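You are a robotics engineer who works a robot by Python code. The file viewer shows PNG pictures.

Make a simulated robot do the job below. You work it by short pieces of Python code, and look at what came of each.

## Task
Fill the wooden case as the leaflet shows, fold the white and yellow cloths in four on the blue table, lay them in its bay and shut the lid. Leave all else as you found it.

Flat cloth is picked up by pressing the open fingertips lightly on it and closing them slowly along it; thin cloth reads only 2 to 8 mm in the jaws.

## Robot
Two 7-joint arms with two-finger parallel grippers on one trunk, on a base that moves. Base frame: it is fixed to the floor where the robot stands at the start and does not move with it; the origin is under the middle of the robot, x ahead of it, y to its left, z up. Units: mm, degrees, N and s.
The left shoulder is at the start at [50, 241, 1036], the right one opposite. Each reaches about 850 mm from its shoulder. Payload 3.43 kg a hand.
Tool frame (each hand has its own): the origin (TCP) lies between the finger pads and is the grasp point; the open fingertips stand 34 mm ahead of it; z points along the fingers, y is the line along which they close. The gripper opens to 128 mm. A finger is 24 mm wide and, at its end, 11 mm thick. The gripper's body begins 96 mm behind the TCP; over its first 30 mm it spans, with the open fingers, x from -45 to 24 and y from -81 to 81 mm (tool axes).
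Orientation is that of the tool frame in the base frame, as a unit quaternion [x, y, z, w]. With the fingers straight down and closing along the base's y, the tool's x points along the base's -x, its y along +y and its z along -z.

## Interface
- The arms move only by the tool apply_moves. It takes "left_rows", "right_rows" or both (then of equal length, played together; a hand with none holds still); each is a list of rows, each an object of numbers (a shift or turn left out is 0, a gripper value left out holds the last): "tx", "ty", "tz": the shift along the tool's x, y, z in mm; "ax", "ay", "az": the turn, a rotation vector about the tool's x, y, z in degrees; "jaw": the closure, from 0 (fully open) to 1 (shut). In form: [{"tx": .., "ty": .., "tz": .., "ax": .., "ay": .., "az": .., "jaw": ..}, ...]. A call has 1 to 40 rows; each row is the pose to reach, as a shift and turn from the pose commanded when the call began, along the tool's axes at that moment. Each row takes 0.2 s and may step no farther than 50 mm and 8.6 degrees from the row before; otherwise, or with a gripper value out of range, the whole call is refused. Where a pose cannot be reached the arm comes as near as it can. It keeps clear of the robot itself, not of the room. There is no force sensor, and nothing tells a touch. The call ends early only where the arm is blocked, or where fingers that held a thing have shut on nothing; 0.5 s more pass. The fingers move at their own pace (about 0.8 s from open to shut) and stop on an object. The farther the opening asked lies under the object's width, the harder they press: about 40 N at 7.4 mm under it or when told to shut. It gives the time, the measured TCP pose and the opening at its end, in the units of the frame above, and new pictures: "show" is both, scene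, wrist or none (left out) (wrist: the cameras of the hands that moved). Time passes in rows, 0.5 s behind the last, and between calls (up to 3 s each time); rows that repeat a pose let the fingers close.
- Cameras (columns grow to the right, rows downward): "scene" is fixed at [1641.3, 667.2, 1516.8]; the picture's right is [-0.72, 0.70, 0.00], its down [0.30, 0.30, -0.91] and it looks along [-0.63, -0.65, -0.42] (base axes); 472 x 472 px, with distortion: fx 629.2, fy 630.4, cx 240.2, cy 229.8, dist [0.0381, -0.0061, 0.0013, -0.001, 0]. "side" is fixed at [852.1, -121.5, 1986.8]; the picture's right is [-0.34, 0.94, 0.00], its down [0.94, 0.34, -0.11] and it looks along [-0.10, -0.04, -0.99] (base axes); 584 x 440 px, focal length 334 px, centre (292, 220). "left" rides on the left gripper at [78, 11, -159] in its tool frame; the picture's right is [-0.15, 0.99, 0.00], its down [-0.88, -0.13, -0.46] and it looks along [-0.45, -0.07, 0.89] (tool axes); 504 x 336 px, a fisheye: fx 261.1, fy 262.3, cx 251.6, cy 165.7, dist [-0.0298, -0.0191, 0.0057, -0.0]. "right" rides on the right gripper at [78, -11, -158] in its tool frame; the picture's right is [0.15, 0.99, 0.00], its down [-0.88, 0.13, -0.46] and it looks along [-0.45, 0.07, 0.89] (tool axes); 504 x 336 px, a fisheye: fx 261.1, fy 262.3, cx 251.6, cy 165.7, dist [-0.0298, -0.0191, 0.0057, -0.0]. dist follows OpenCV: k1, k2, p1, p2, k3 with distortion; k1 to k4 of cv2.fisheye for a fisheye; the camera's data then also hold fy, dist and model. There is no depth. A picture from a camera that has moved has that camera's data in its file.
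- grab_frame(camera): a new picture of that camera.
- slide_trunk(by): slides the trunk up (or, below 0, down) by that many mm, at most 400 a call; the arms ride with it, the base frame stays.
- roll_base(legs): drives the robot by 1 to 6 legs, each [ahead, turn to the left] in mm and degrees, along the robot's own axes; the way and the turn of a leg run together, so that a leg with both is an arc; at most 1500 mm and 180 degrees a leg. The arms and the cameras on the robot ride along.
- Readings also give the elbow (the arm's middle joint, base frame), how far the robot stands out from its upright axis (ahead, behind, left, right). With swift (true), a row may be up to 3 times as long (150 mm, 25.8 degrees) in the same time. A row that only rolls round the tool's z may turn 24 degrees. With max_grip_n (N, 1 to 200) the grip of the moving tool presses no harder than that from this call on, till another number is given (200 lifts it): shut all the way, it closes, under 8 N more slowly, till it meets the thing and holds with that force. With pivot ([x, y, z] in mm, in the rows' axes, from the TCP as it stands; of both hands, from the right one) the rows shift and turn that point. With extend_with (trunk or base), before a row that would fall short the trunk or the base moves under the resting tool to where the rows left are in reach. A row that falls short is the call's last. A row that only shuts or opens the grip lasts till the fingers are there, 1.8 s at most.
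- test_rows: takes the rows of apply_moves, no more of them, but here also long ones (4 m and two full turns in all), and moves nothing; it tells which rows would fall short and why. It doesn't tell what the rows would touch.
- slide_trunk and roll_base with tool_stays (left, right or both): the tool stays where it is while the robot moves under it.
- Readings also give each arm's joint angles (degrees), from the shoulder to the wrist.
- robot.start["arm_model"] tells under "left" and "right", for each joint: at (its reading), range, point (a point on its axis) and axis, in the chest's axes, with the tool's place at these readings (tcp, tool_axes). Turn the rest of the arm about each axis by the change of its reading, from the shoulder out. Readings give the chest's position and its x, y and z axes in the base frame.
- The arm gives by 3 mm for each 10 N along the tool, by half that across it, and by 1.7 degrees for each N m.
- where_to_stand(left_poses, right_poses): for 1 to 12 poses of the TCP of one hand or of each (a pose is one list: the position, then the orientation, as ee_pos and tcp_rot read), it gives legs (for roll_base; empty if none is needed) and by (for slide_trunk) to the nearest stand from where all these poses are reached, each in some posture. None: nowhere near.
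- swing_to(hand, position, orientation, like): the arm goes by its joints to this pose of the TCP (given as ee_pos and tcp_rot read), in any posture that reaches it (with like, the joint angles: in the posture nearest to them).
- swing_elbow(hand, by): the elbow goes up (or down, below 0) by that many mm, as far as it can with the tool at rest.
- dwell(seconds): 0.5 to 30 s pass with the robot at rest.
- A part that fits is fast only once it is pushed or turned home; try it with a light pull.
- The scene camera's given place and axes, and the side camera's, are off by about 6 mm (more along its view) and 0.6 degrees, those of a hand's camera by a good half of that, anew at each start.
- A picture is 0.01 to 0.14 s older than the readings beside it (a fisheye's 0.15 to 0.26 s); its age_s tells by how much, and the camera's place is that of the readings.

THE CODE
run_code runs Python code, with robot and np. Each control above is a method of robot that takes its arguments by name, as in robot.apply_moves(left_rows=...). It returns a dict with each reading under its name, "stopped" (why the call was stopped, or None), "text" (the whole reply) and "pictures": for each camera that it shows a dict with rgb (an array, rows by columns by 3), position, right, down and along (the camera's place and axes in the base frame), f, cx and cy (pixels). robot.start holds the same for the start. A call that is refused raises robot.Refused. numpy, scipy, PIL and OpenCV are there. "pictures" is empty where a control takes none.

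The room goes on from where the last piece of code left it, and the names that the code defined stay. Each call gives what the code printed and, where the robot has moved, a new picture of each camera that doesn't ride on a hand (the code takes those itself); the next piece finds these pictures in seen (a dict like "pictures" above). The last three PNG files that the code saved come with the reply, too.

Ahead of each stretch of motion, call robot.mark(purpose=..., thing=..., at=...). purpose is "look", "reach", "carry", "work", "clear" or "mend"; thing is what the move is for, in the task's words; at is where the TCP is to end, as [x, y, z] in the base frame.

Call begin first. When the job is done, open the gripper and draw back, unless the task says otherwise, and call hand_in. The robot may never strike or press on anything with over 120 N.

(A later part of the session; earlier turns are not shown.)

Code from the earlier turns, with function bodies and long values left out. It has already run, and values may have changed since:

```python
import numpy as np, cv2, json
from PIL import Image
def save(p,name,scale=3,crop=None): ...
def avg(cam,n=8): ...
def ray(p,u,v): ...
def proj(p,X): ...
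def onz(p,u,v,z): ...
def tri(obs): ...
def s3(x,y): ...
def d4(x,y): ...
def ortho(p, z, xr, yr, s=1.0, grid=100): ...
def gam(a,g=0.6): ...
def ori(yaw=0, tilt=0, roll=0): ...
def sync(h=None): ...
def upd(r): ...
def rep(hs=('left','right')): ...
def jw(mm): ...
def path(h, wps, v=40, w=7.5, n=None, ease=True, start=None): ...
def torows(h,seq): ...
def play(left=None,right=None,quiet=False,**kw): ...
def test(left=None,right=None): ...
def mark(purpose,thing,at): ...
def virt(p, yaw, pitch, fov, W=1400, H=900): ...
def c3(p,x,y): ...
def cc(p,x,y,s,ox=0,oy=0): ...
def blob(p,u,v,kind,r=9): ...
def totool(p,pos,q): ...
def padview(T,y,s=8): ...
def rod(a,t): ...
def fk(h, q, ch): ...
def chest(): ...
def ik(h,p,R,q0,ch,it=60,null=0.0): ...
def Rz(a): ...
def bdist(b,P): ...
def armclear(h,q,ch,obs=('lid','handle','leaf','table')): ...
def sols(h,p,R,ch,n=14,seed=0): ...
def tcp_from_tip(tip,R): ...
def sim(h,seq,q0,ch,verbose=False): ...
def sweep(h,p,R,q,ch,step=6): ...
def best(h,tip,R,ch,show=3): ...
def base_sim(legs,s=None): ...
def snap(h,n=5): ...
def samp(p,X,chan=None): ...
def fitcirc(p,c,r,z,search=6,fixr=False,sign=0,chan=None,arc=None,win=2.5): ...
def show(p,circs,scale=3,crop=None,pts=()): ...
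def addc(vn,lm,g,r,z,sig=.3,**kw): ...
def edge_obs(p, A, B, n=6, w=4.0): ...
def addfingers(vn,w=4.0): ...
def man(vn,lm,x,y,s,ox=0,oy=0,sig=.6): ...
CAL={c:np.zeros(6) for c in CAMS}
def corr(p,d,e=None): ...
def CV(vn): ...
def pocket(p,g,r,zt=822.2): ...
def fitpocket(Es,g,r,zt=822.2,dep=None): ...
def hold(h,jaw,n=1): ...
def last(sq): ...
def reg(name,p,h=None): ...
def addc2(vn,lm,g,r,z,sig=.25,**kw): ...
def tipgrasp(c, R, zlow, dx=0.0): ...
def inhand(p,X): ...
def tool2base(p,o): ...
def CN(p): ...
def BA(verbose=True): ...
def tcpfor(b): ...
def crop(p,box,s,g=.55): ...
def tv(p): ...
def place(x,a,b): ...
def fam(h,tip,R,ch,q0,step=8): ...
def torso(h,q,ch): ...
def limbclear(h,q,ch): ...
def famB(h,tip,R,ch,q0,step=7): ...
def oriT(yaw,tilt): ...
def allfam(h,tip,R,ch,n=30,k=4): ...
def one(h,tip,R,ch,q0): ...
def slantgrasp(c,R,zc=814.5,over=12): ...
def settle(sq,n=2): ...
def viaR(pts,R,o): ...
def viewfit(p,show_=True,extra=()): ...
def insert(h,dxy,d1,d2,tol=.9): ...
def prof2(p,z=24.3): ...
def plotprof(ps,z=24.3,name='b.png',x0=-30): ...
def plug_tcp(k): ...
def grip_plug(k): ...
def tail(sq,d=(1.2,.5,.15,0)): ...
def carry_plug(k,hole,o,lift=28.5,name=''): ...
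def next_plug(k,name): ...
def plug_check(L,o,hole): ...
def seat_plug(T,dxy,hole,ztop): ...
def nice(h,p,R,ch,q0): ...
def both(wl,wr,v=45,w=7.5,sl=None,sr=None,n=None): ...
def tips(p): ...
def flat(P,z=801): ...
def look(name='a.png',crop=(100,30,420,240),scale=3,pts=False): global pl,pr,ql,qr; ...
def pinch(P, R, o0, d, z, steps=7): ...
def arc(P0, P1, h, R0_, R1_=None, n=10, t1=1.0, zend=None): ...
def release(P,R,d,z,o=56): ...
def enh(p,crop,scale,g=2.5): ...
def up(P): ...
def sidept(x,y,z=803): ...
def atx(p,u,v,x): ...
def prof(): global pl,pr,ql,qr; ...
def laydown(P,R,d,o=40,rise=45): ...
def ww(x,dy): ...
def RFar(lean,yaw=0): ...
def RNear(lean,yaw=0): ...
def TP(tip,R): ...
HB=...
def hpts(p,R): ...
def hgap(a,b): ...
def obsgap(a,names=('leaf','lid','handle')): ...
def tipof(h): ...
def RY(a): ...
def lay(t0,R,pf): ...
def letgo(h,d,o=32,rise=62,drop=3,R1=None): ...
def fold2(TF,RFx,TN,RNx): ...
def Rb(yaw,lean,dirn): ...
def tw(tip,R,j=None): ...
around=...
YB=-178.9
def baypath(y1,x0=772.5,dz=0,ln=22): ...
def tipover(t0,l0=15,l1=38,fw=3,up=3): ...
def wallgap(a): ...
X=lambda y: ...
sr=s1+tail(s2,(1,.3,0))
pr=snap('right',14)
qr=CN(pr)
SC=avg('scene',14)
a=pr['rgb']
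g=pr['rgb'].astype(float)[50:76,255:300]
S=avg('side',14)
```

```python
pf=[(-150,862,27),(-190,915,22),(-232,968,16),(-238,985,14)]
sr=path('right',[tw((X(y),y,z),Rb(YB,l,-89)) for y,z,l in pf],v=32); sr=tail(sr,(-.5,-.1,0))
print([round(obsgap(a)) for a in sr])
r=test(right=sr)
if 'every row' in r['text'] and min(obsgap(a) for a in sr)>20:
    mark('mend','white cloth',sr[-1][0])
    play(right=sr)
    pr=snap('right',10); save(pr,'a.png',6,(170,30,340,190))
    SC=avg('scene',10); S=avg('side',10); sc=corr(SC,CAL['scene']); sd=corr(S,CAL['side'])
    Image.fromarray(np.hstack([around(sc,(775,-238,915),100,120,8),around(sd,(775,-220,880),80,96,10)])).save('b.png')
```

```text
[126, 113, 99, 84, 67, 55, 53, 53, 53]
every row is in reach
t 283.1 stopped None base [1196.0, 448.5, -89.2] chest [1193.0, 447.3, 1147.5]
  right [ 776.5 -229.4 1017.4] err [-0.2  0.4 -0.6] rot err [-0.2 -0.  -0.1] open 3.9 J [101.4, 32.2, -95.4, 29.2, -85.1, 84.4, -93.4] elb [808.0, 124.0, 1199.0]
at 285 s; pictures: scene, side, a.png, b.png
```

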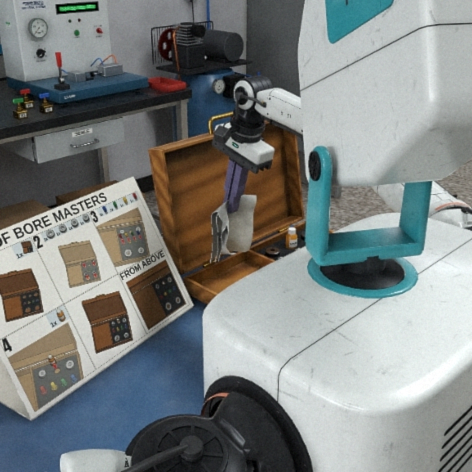

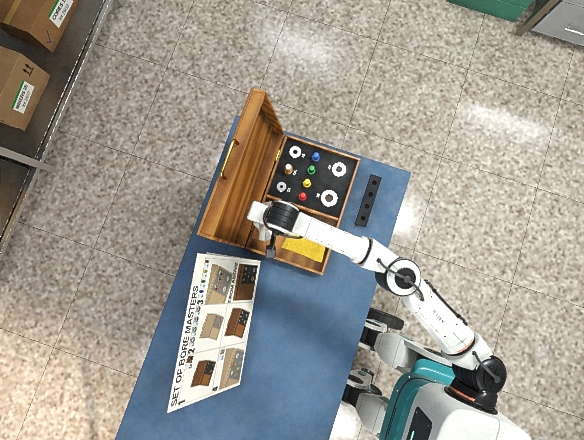

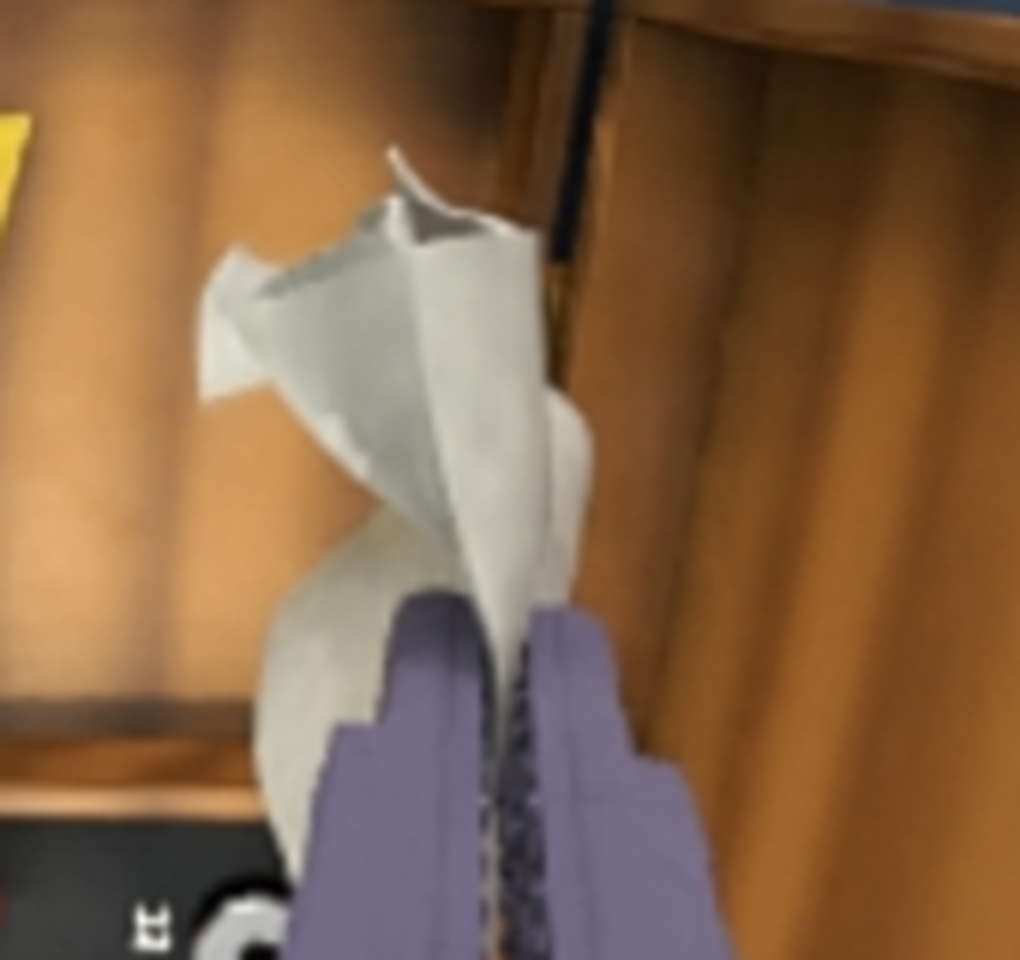

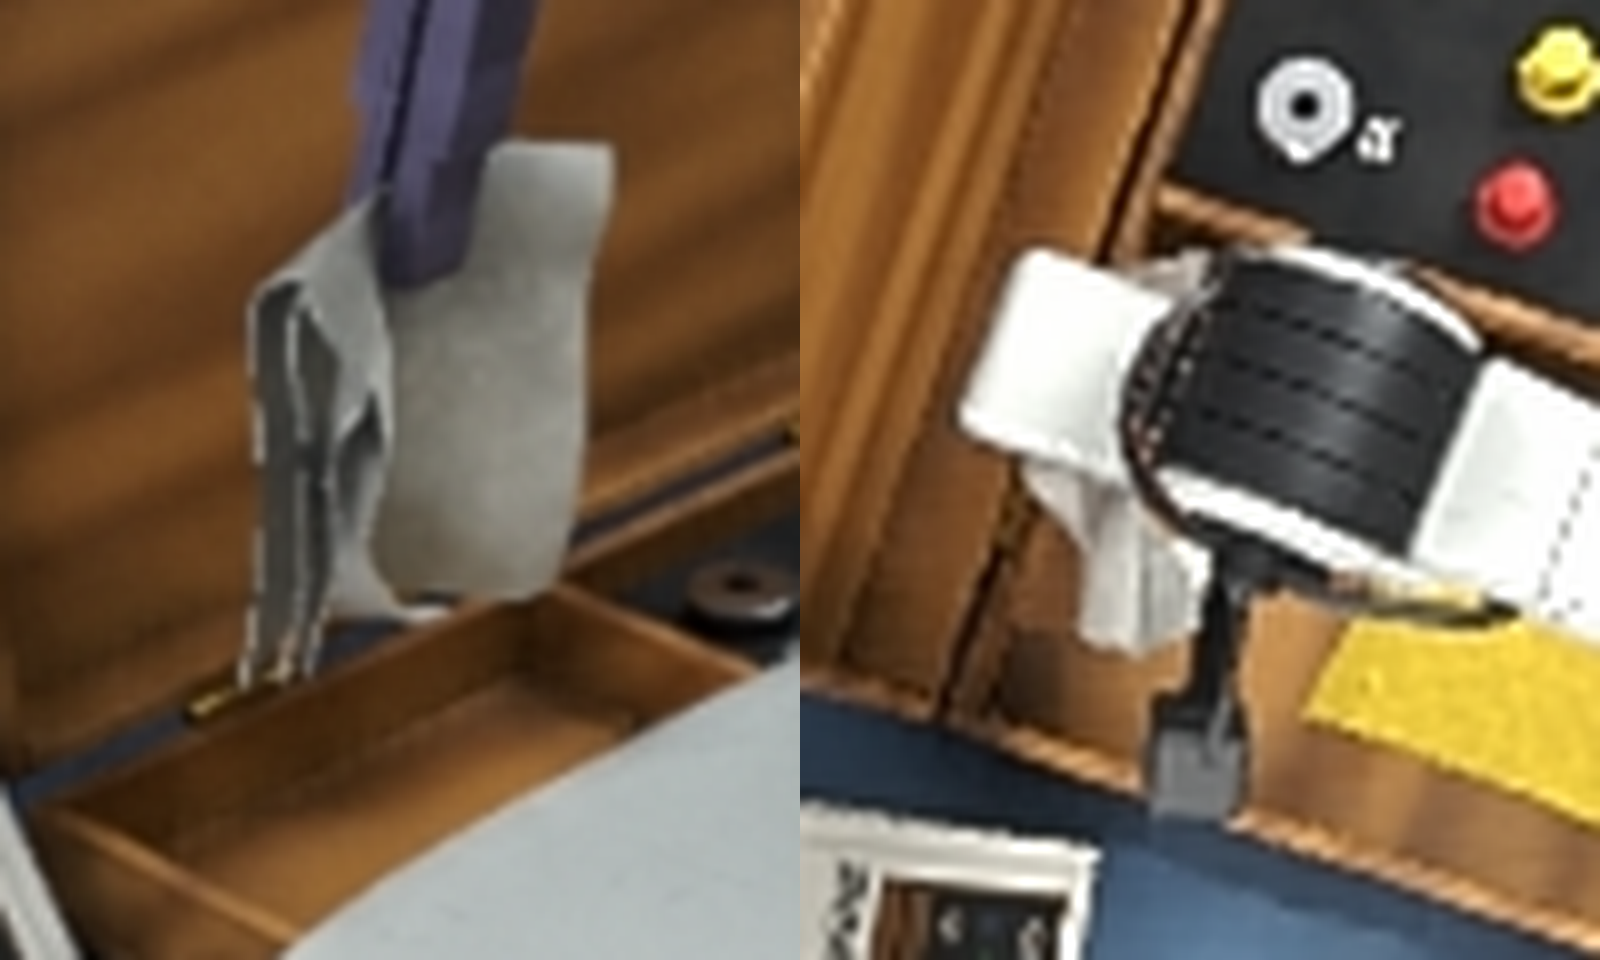

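```python
YB2=YB-180
wp=[tw((776,-205,990),Rb(YB-45,11,-89)),tw((776,-190,992),Rb(YB-90,10,-89)),tw((777,-205,990),Rb(YB-135,13,-89)),tw((778,-238,982),Rb(YB2,20,-89))]
sr=path('right',wp,v=40,w=8.3); sr=tail(sr,(.5,.1,0))
X=lambda y: 778-0.02*(y+146)
pf=[(-256,955,23),(-249,936,24),(-220,916,24),(-185,879,24),(-152,848,27),(-138,838,30)]
s2=path('right',[tw((X(y),y,z),Rb(YB2,l,-89)) for y,z,l in pf],v=21,start=sr[-1]); s2=tail(s2,(1,.3,0))
print(len(sr),[round(obsgap(a)) for a in sr+s2])
r=test(right=sr); r2=test(right=sr[1::2]+s2)
if 'every row' in r['text'] and 'every row' in r2['text'] and min(obsgap(a) for a in sr+s2)>20:
    mark('mend','white cloth',sr[-1][0])
    play(right=sr)
    pr=snap('right',10); save(pr,'a.png',6,(170,30,340,190))
    SC=avg('scene',10); S=avg('side',10); sc=corr(SC,CAL['scene']); sd=corr(S,CAL['side'])
    Image.fromarray(np.hstack([around(sc,(775,-238,915),100,120,8),around(sd,(775,-220,880),80,96,10)])).save('b.png')
```

```text
25 [56, 62, 67, 73, 79, 84, 89, 95, 99, 100, 102, 103, 102, 100, 94, 89, 84, 79, 73, 68, 62, 56, 54, 54, 54, 42, 32, 36, 49, 64, 75, 86, 98, 110, 123, 130, 130, 130]
every row is in reach
every row is in reach
t 289.8 stopped None base [1195.9, 448.5, -89.2] chest [1193.0, 447.4, 1146.5]
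  right [ 777.5 -226.1 1013.9] err [-0.3  0.3 -0. ] rot err [-0.2 -0.3  0. ] open 3.9 J [104.5, 41.8, -102.2, 47.6, -81.8, 75.3, 95.0] elb [764.0, 154.0, 1204.0]
at 292 s; pictures: scene, side, a.png, b.png
```

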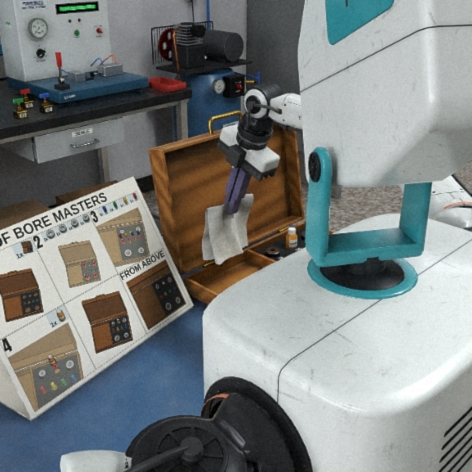

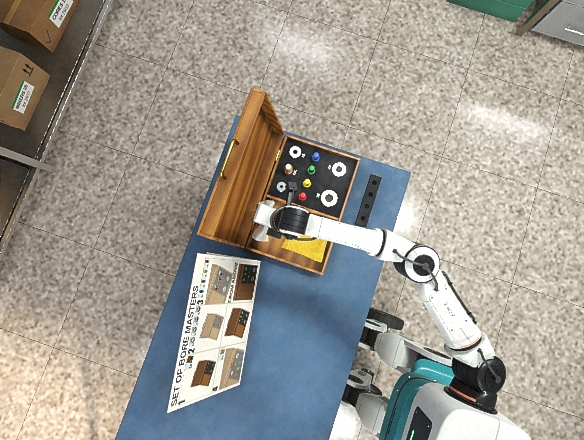

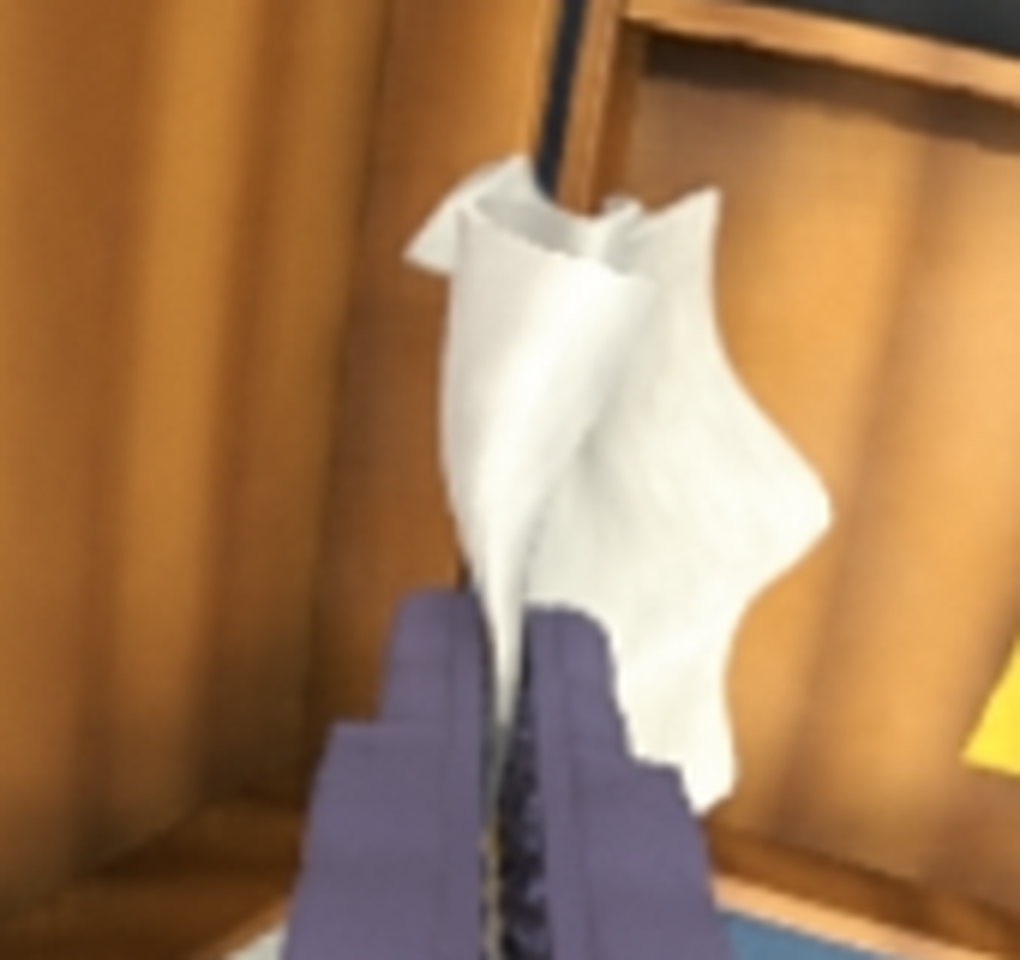

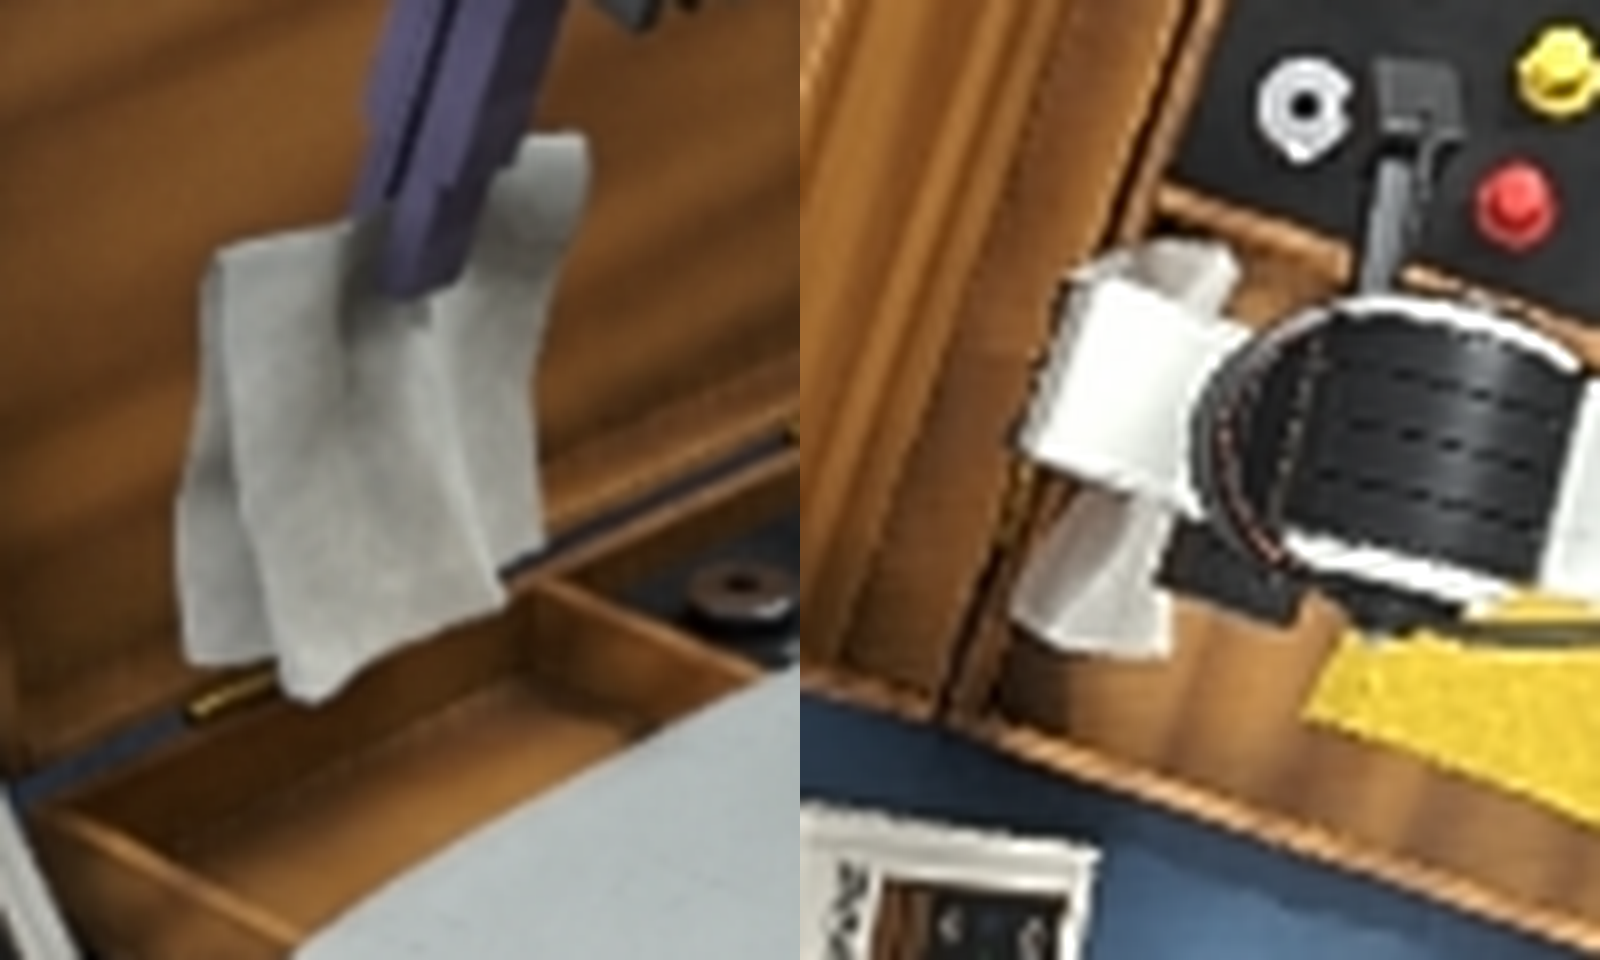

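```python
for z in (860,875): print(onz(CN(pr),308,115.5,z),onz(CN(pr),289,61,z))
pf=[(-241,955,25),(-232,933,28),(-205,921,29),(-178,910,29),(-142,874,29),(-114,848,30),(-104,840,32)]
s2=path('right',[tw((X(y),y,z),Rb(YB2,l,-89)) for y,z,l in pf],v=20); s2=tail(s2,(1,.3,0))
print(len(s2),[round(obsgap(a)) for a in s2],[round(wallgap(a)) for a in s2])
r=test(right=s2)
if 'every row' in r['text'] and min(obsgap(a) for a in s2)>20:
    mark('mend','white cloth',s2[-1][0])
    play(right=s2)
    pr=snap('right',10); save(pr,'a.png',4,(90,10,390,220))
    S=avg('side',8); sd=corr(S,CAL['side']); Image.fromarray(ortho(sd,818,(640,920),(-310,20),3,20)).save('b.png')
    save(avg('scene',8),'c.png',10,(195,235,295,305))
```

```text
[ 774.8 -209.3  860. ] [ 716.3 -245.5  860. ]
[ 771.1 -208.1  875. ] [ 715.4 -242.4  875. ]
14 [51, 47, 52, 65, 83, 100, 113, 123, 134, 146, 159, 165, 165, 165] [245, 234, 217, 199, 179, 160, 141, 122, 103, 84, 64, 56, 55, 55]
every row is in reach
t 294.5 stopped None base [1195.9, 448.5, -89.2] chest [1192.9, 447.4, 1146.5]
  right [776.6 -85.4 868.1] err [-0.2  0.6 -0.7] rot err [ 0.1 -0.2  0.1] open 3.9 J [93.8, 77.5, -108.7, 104.5, -111.7, 47.8, 126.1] elb [655.0, 304.0, 1146.0]
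at 295 s; pictures: scene, side, a.png, b.png, c.png
```

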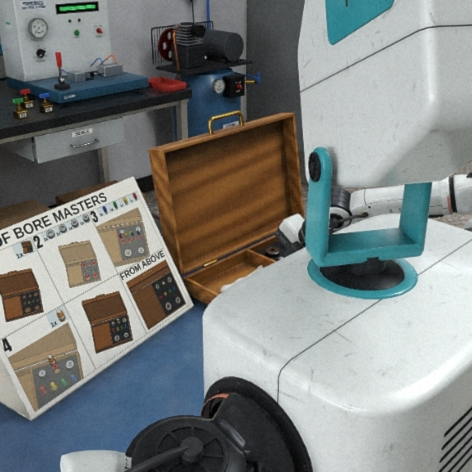

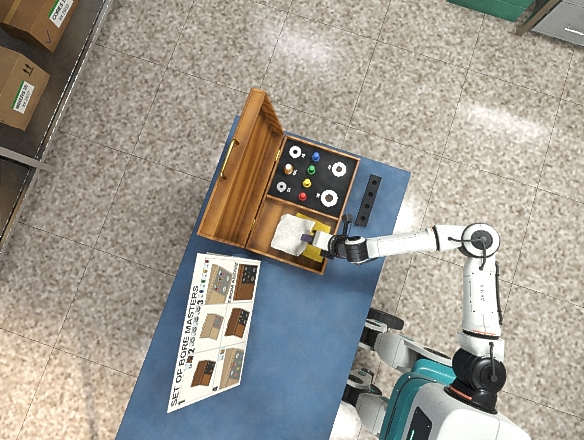

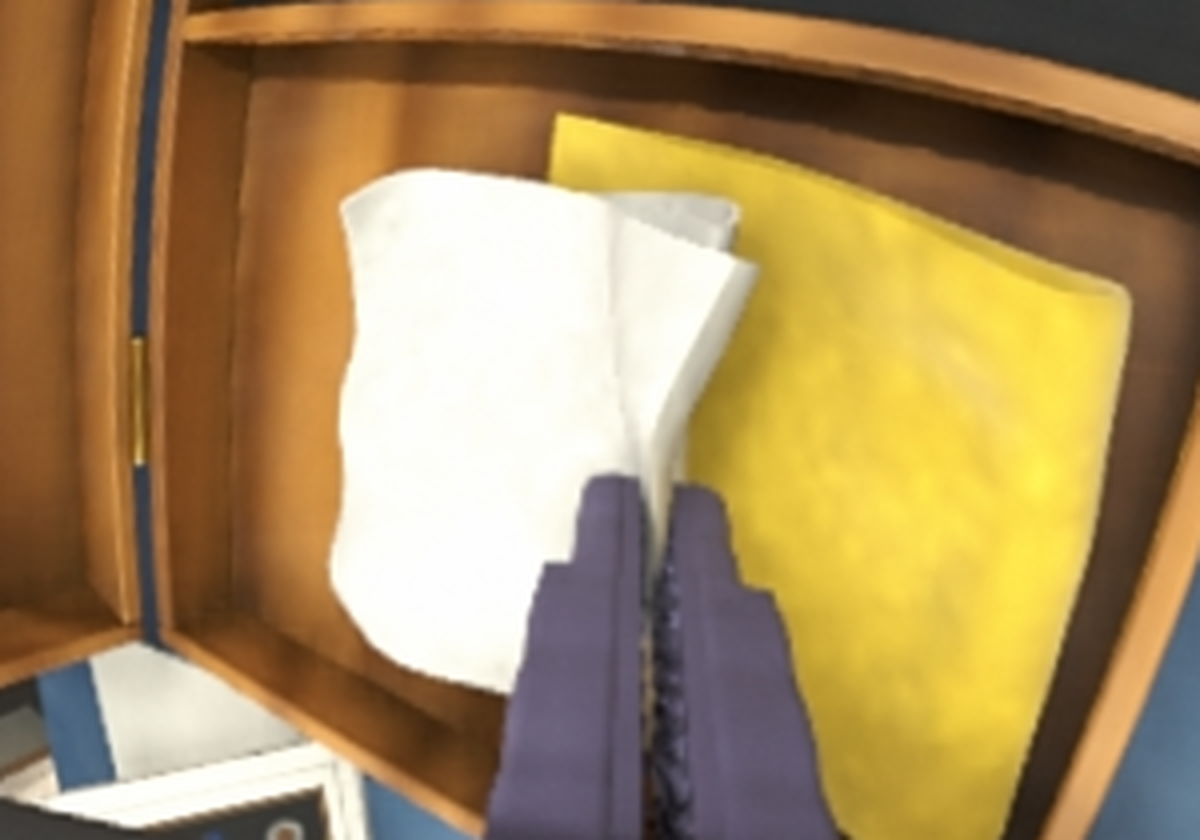

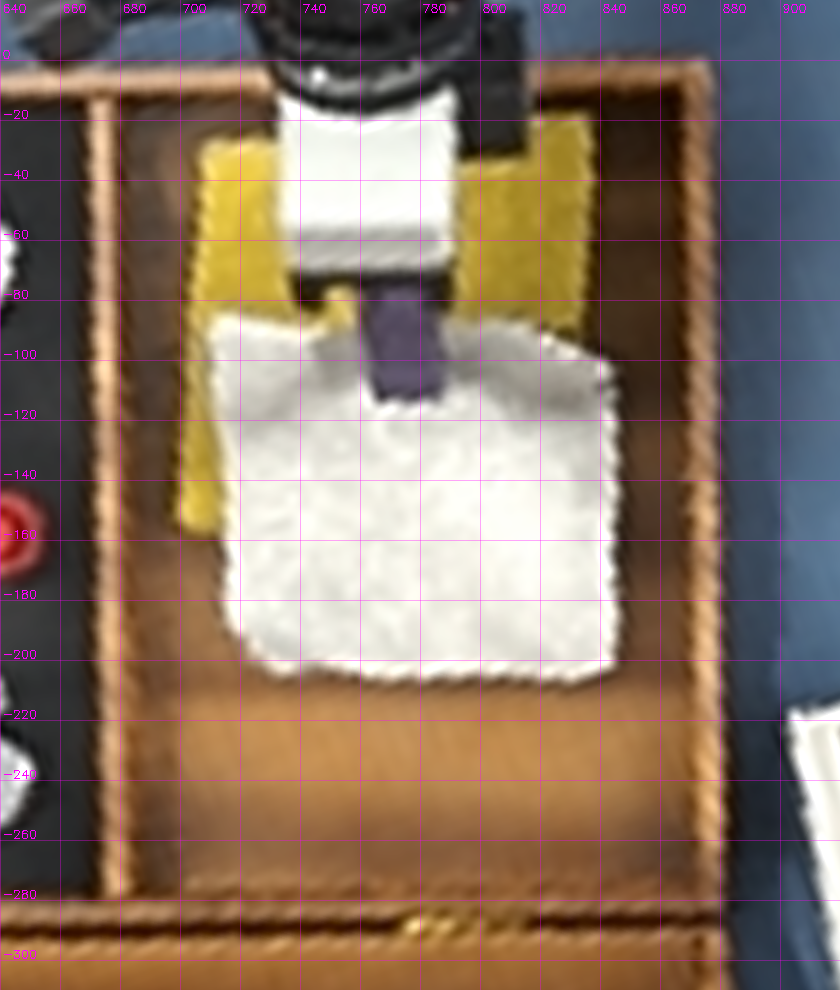

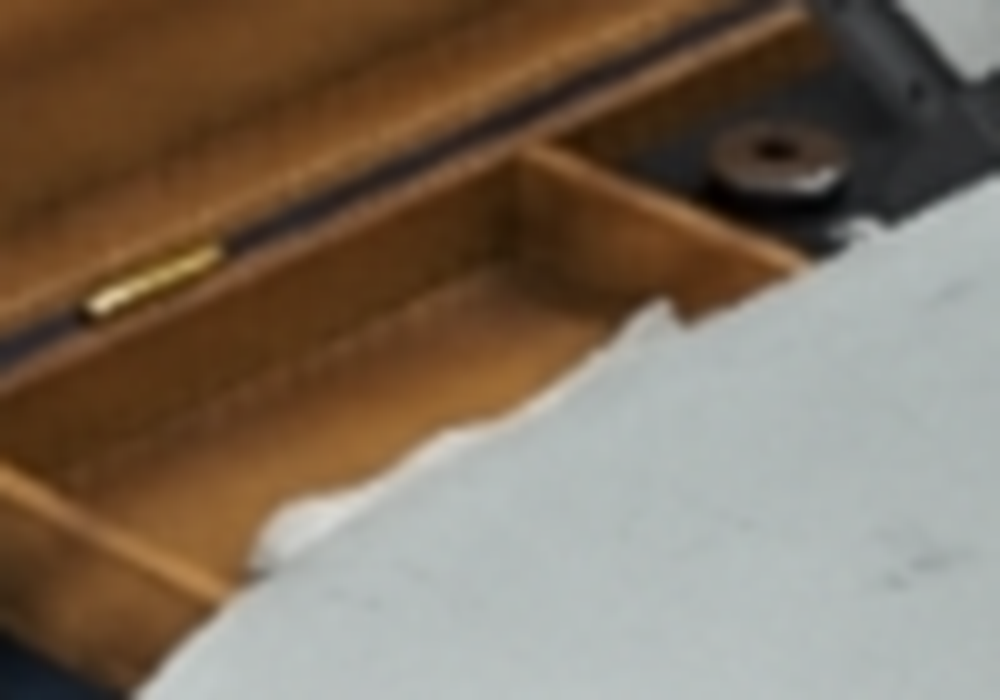

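```python
pr=snap('right',14); qr=CN(pr); print(qr['position'])
g=pr['rgb'].astype(float)[40:195,165:290]; g=np.clip(255*(g/255)**5,0,255).astype(np.uint8)
Image.fromarray(g).resize((125*7,155*7),Image.LANCZOS).save('a.png')
S=avg('side',14); sd=corr(S,CAL['side'])
g=dict(sd); g['rgb']=np.clip(255*(S['rgb']/255.)**4,0,255).astype(np.uint8)
Image.fromarray(ortho(g,820,(690,870),(-230,-60),5,0)).save('c.png')
out=[]
for z in (815,825,835):
    A=ortho(qr,z,(690,870),(-230,-60),2.5,0); B=ortho(sd,z,(690,870),(-230,-60),2.5,0)
    m=((B[...,2]>150)).astype(np.uint8); cs,_=cv2.findContours(m,cv2.RETR_EXTERNAL,cv2.CHAIN_APPROX_NONE); A=A.copy(); cv2.drawContours(A,cs,-1,(255,0,0),1); out.append(A)
Image.fromarray(np.hstack(out)).save('b.png')
```

```text
[ 696.8  -13.8 1007.9]
at 295 s; pictures: a.png, c.png, b.png
```

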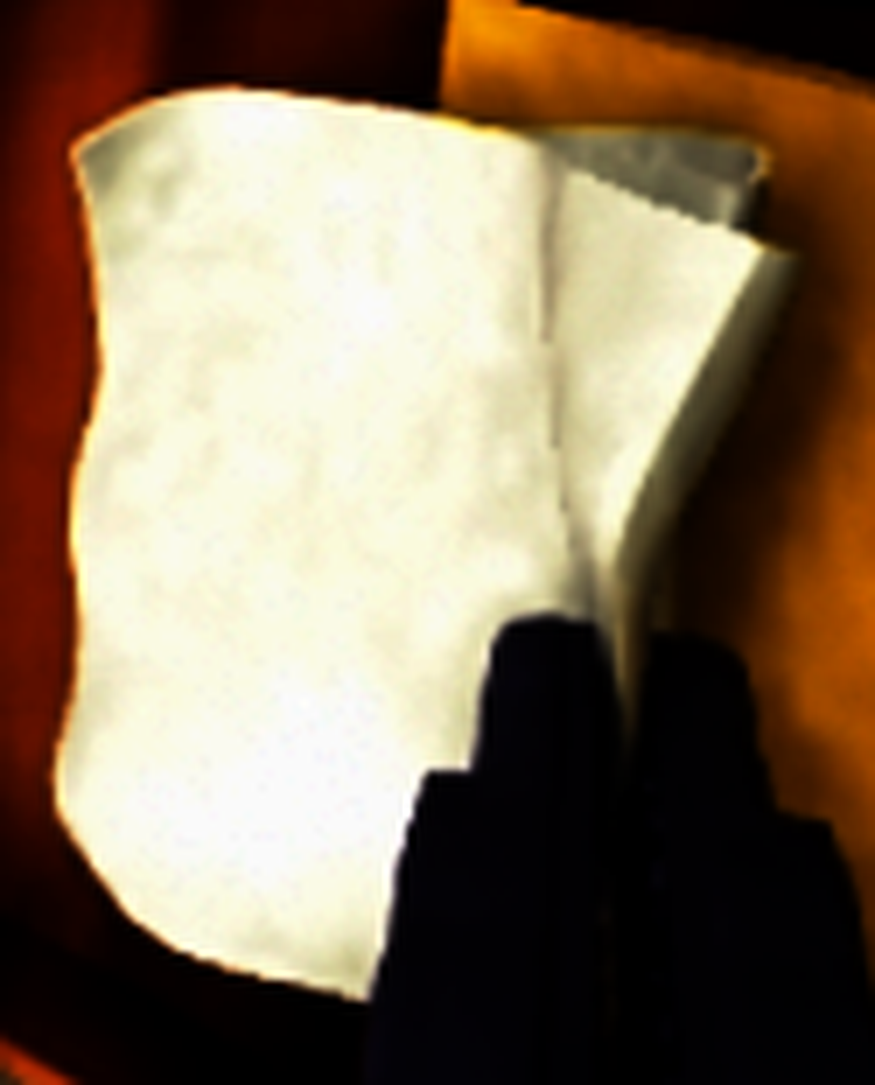

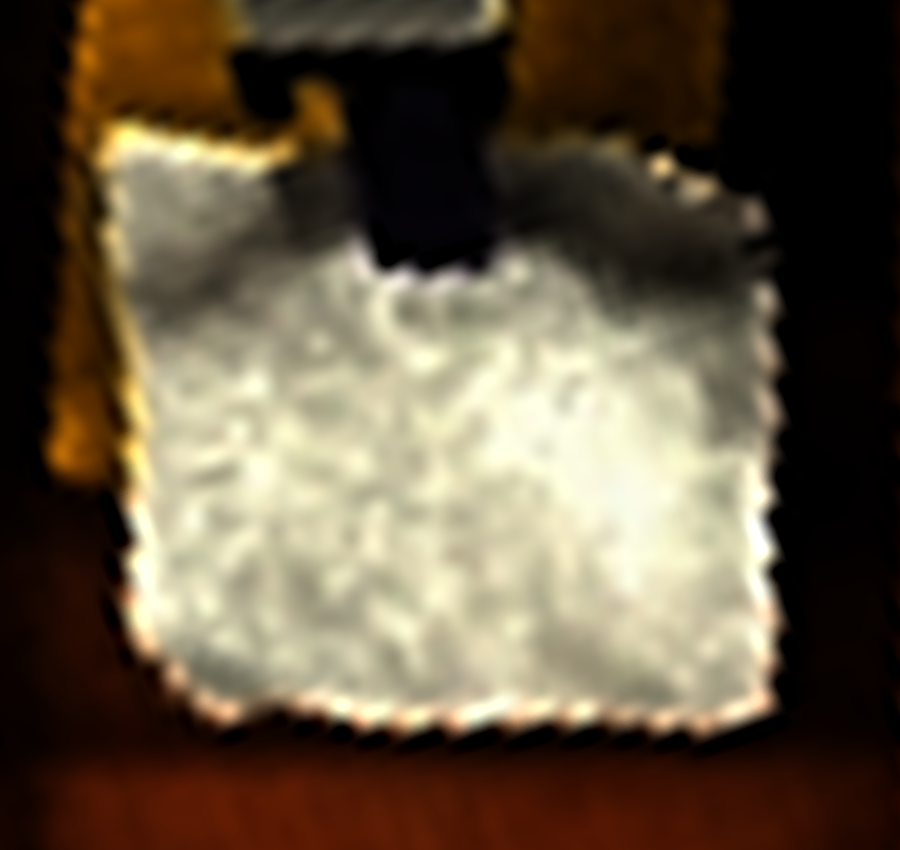

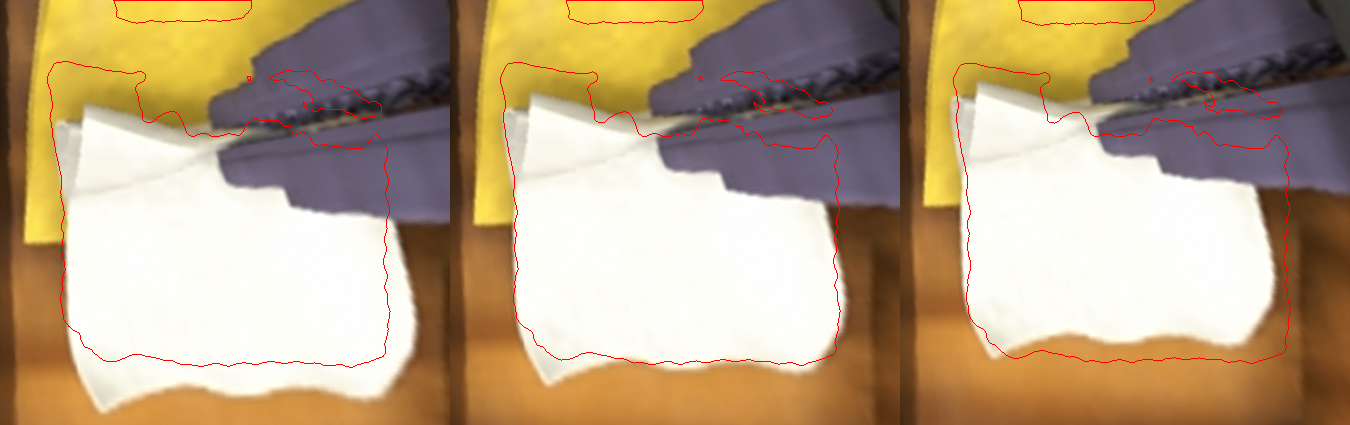

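```python
t0=tipof('right'); R=Rb(YB2,32,-89); R2=Rb(YB2,38,-89)
sr=[tw(t0+[0,2,-1],R2,1.0),tw(t0+[0,5,0],R2,jw(15)),tw(t0+[0,10,5],R2,jw(22)),tw(t0+[0,20,17],R2,jw(22)),tw(t0+[0,32,40],R2,jw(24))]
sr+=path('right',[tw((730,-110,915),Rb(YB2,36,-89),jw(30)),tw((690,-170,925),Rb(YB2,36,-89),jw(30))],v=32,start=sr[-1]); sr=tail(sr,(.5,.1,0))
print([round(wallgap(a)) for a in sr],[round(obsgap(a)) for a in sr])
r=test(right=sr)
if 'every row' in r['text']:
    mark('clear','white cloth',sr[-1][0])
    play(right=sr)
    pr=snap('right',12); qr=CN(pr); save(pr,'a.png',2)
    S=avg('side',8); sd=corr(S,CAL['side']); Image.fromarray(ortho(sd,818,(640,920),(-310,20),3,20)).save('b.png')
    Image.fromarray(around(qr,(730,-140,822),200,110,6)).save('c.png')
```

```text
[48, 38, 34, 33, 43, 55, 75, 92, 110, 130, 140, 140, 140] [168, 171, 177, 189, 205, 200, 188, 172, 153, 129, 117, 117, 117]
every row is in reach
t 297.3 stopped None base [1195.9, 448.5, -89.2] chest [1192.9, 447.5, 1147.3]
  right [ 689.1 -149.3  952.3] err [-0.6  0.7 -0.2] rot err [-0.1 -0.3  0.2] open 30.8 J [101.6, 74.3, -105.7, 82.6, -91.7, 50.2, 99.4] elb [661.0, 289.0, 1163.0]
at 297 s; pictures: scene, side, a.png, b.png, c.png
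```

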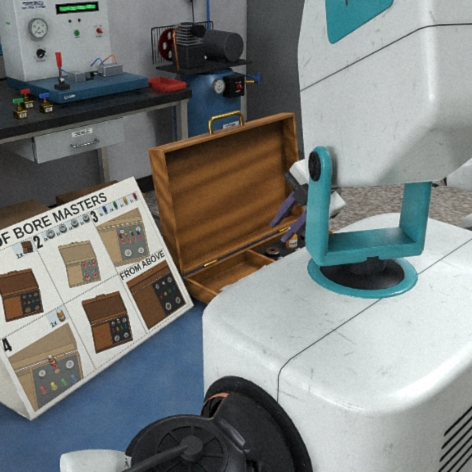

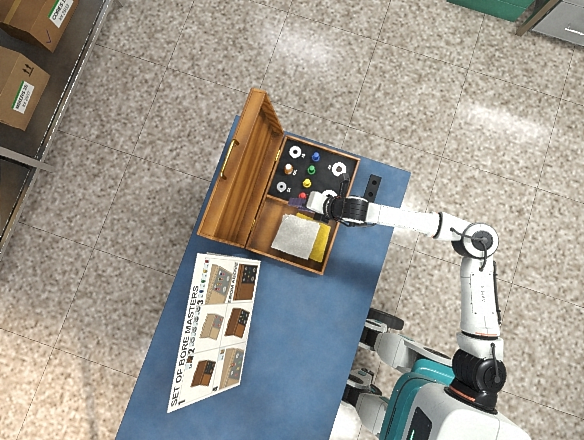

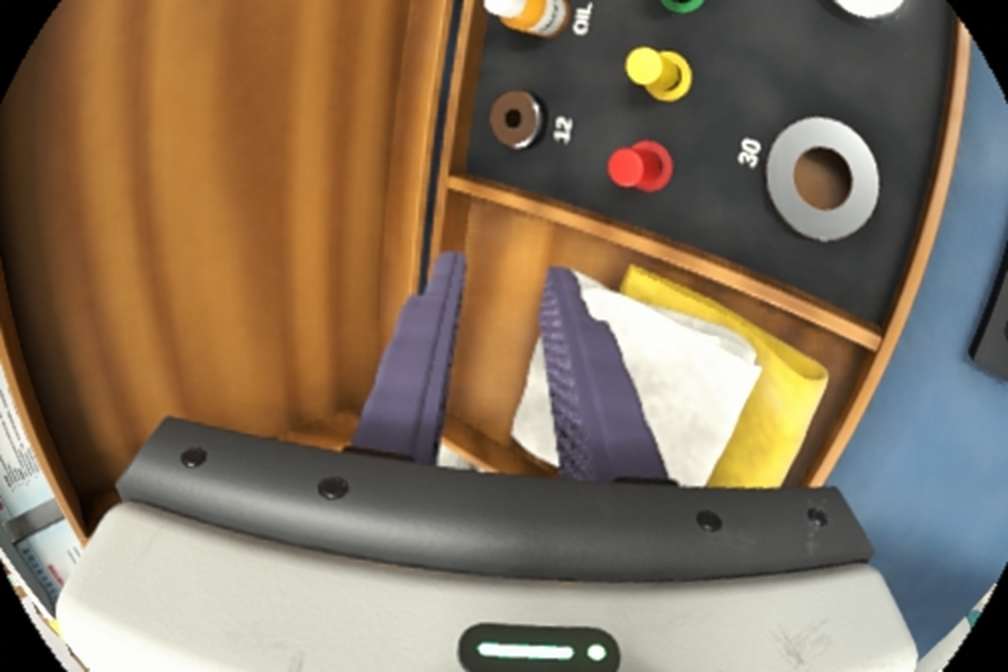

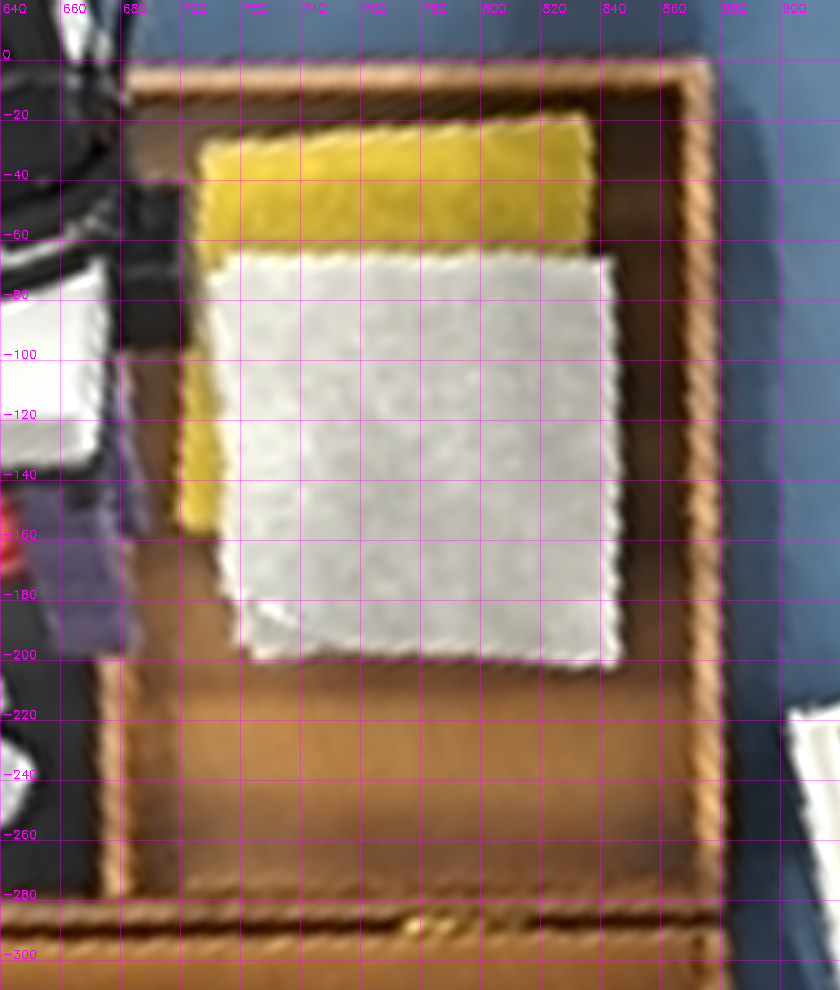

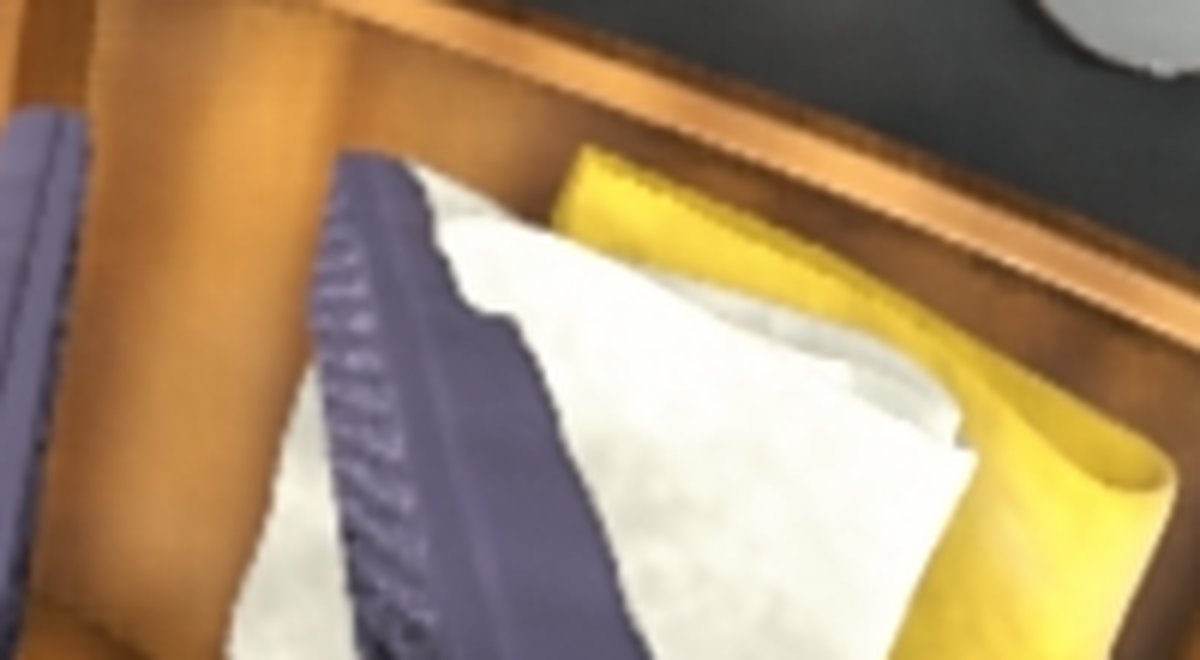

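```python
SC=avg('scene',16); S=avg('side',16); sc=corr(SC,CAL['scene']); sd=corr(S,CAL['side'])
save(SC,'a.png',16,(198,100,258,145))
save(S,'b.png',14,(205,130,255,190))
a=np.array(Image.fromarray(SC['rgb'][225:280,190:290]).resize((1000,550),Image.LANCZOS)); b=np.array(Image.fromarray(S['rgb'][140:240,240:295]).resize((550,1000),Image.LANCZOS)).transpose(1,0,2)
Image.fromarray(np.vstack([a,b])).save('c.png')
```

```text
at 297 s; pictures: a.png, b.png, c.png
```

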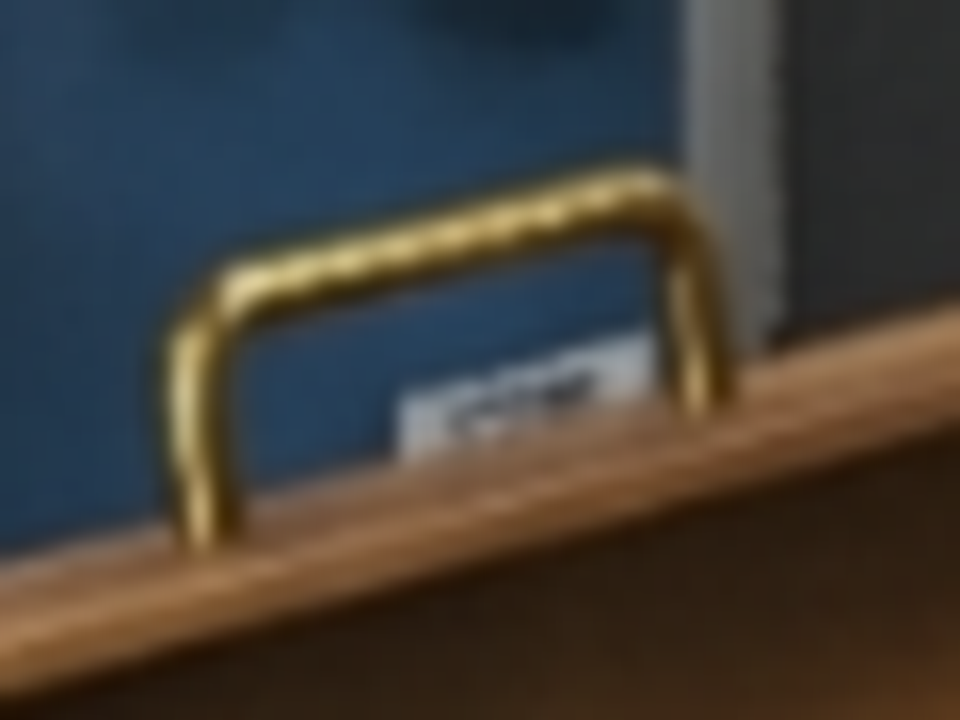

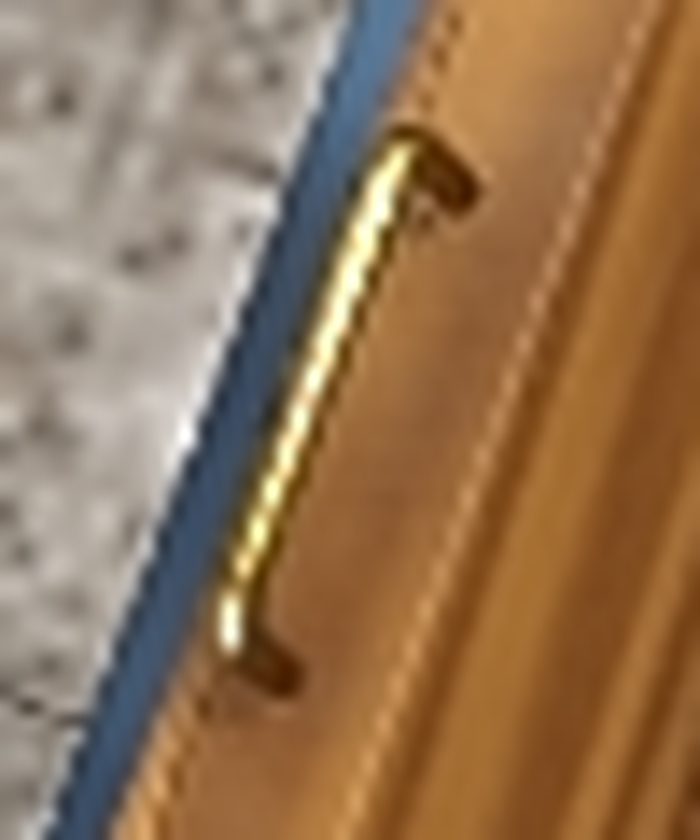

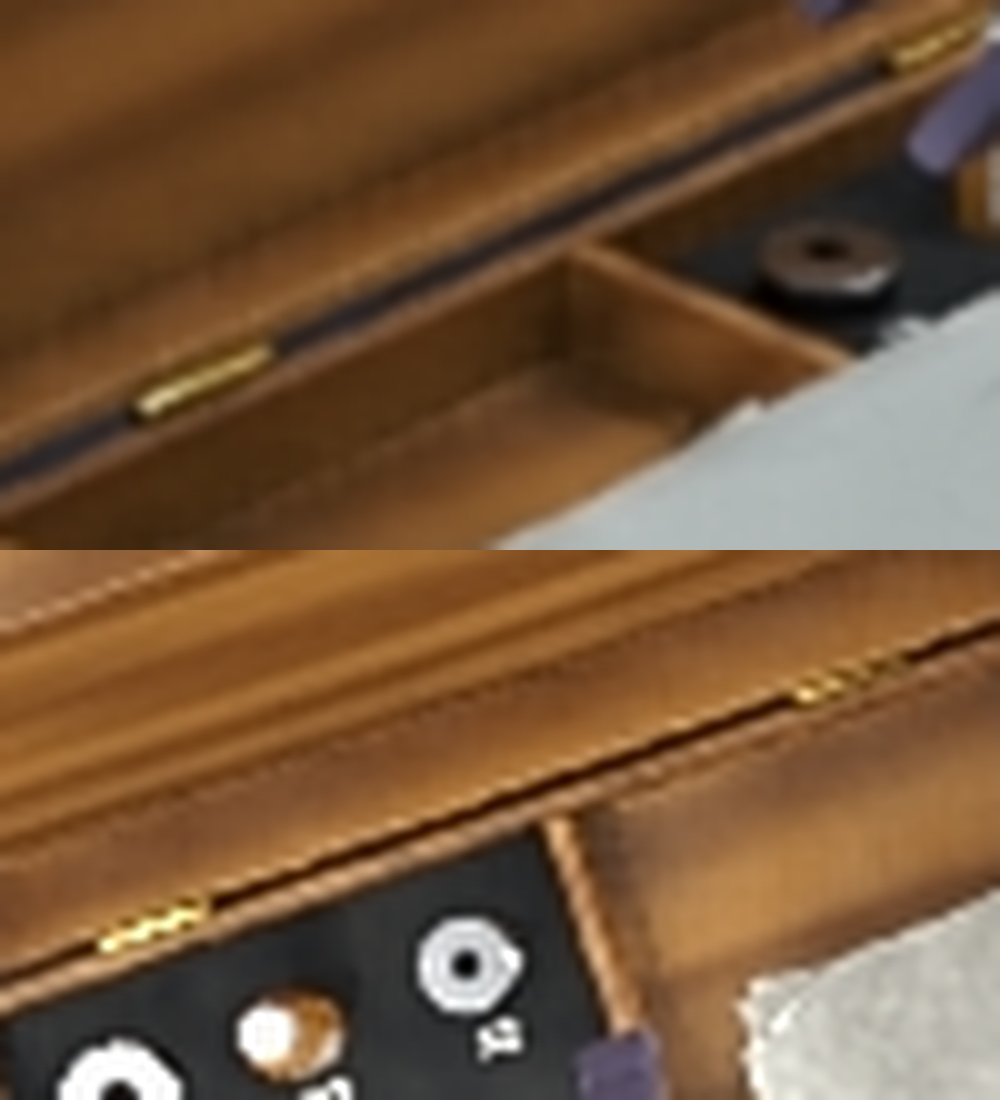

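```python
def sT(x,y): return cc(sd,y-550,x,10,240,140)   # transposed crop
H1=tri([cc(sc,203,380,10,190,225),sT(850,680)]); H2=tri([cc(sc,933,46,10,190,225),sT(155,928)]); print(H1,H2)
F1=tri([cc(sc,210,545,16,198,100),cc(sd,280,680,14,205,130)]); F2=tri([cc(sc,707,402,16,198,100),cc(sd,460,192,14,205,130)]); print(F1,F2)
B1=tri([cc(sc,192,305,16,198,100),cc(sd,222,645,14,205,130)]); B2=tri([cc(sc,680,187,16,198,100),cc(sd,402,142,14,205,130)]); print(B1,B2)
BM=(B1[0]+B2[0])/2; HM=(H1[0]+H2[0])/2
ax=H1[0]-H2[0]; print(ax/np.linalg.norm(ax))
AX=np.array([np.cos(np.radians(1.15)),np.sin(np.radians(1.15)),0]); FW=np.array([-AX[1],AX[0],0])
d=BM-HM; print(BM,HM,d@AX,d@FW,d[2],np.hypot(d@FW,d[2]),np.degrees(np.arctan2(d[2],d@FW)))
dv=(F1[0]+F2[0])/2-HM; print(dv@FW,dv[2])
```

```text
(array([ 795.8, -284.4,  842.1]), [0.3, 0.3]) (array([ 536.3, -290.3,  840. ]), [2.0, 2.0])
(array([ 717.9, -359.8, 1113.6]), [0.5, 0.5]) (array([ 616.8, -361.6, 1114.4]), [0.6, 0.6])
(array([ 719.9, -361.9, 1148.1]), [0.6, 0.6]) (array([ 619.5, -365.8, 1146.2]), [0.2, 0.2])
[1. 0. 0.]
[ 669.7 -363.8 1147.2] [ 666.1 -287.3  841. ] 2.1174061352273013 -76.56255846889674 306.1505912813527 315.5788489446419 104.04063115160491
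-73.34047425959952 272.9809968624345
at 297 s; pictures: none, as the robot has not moved
```

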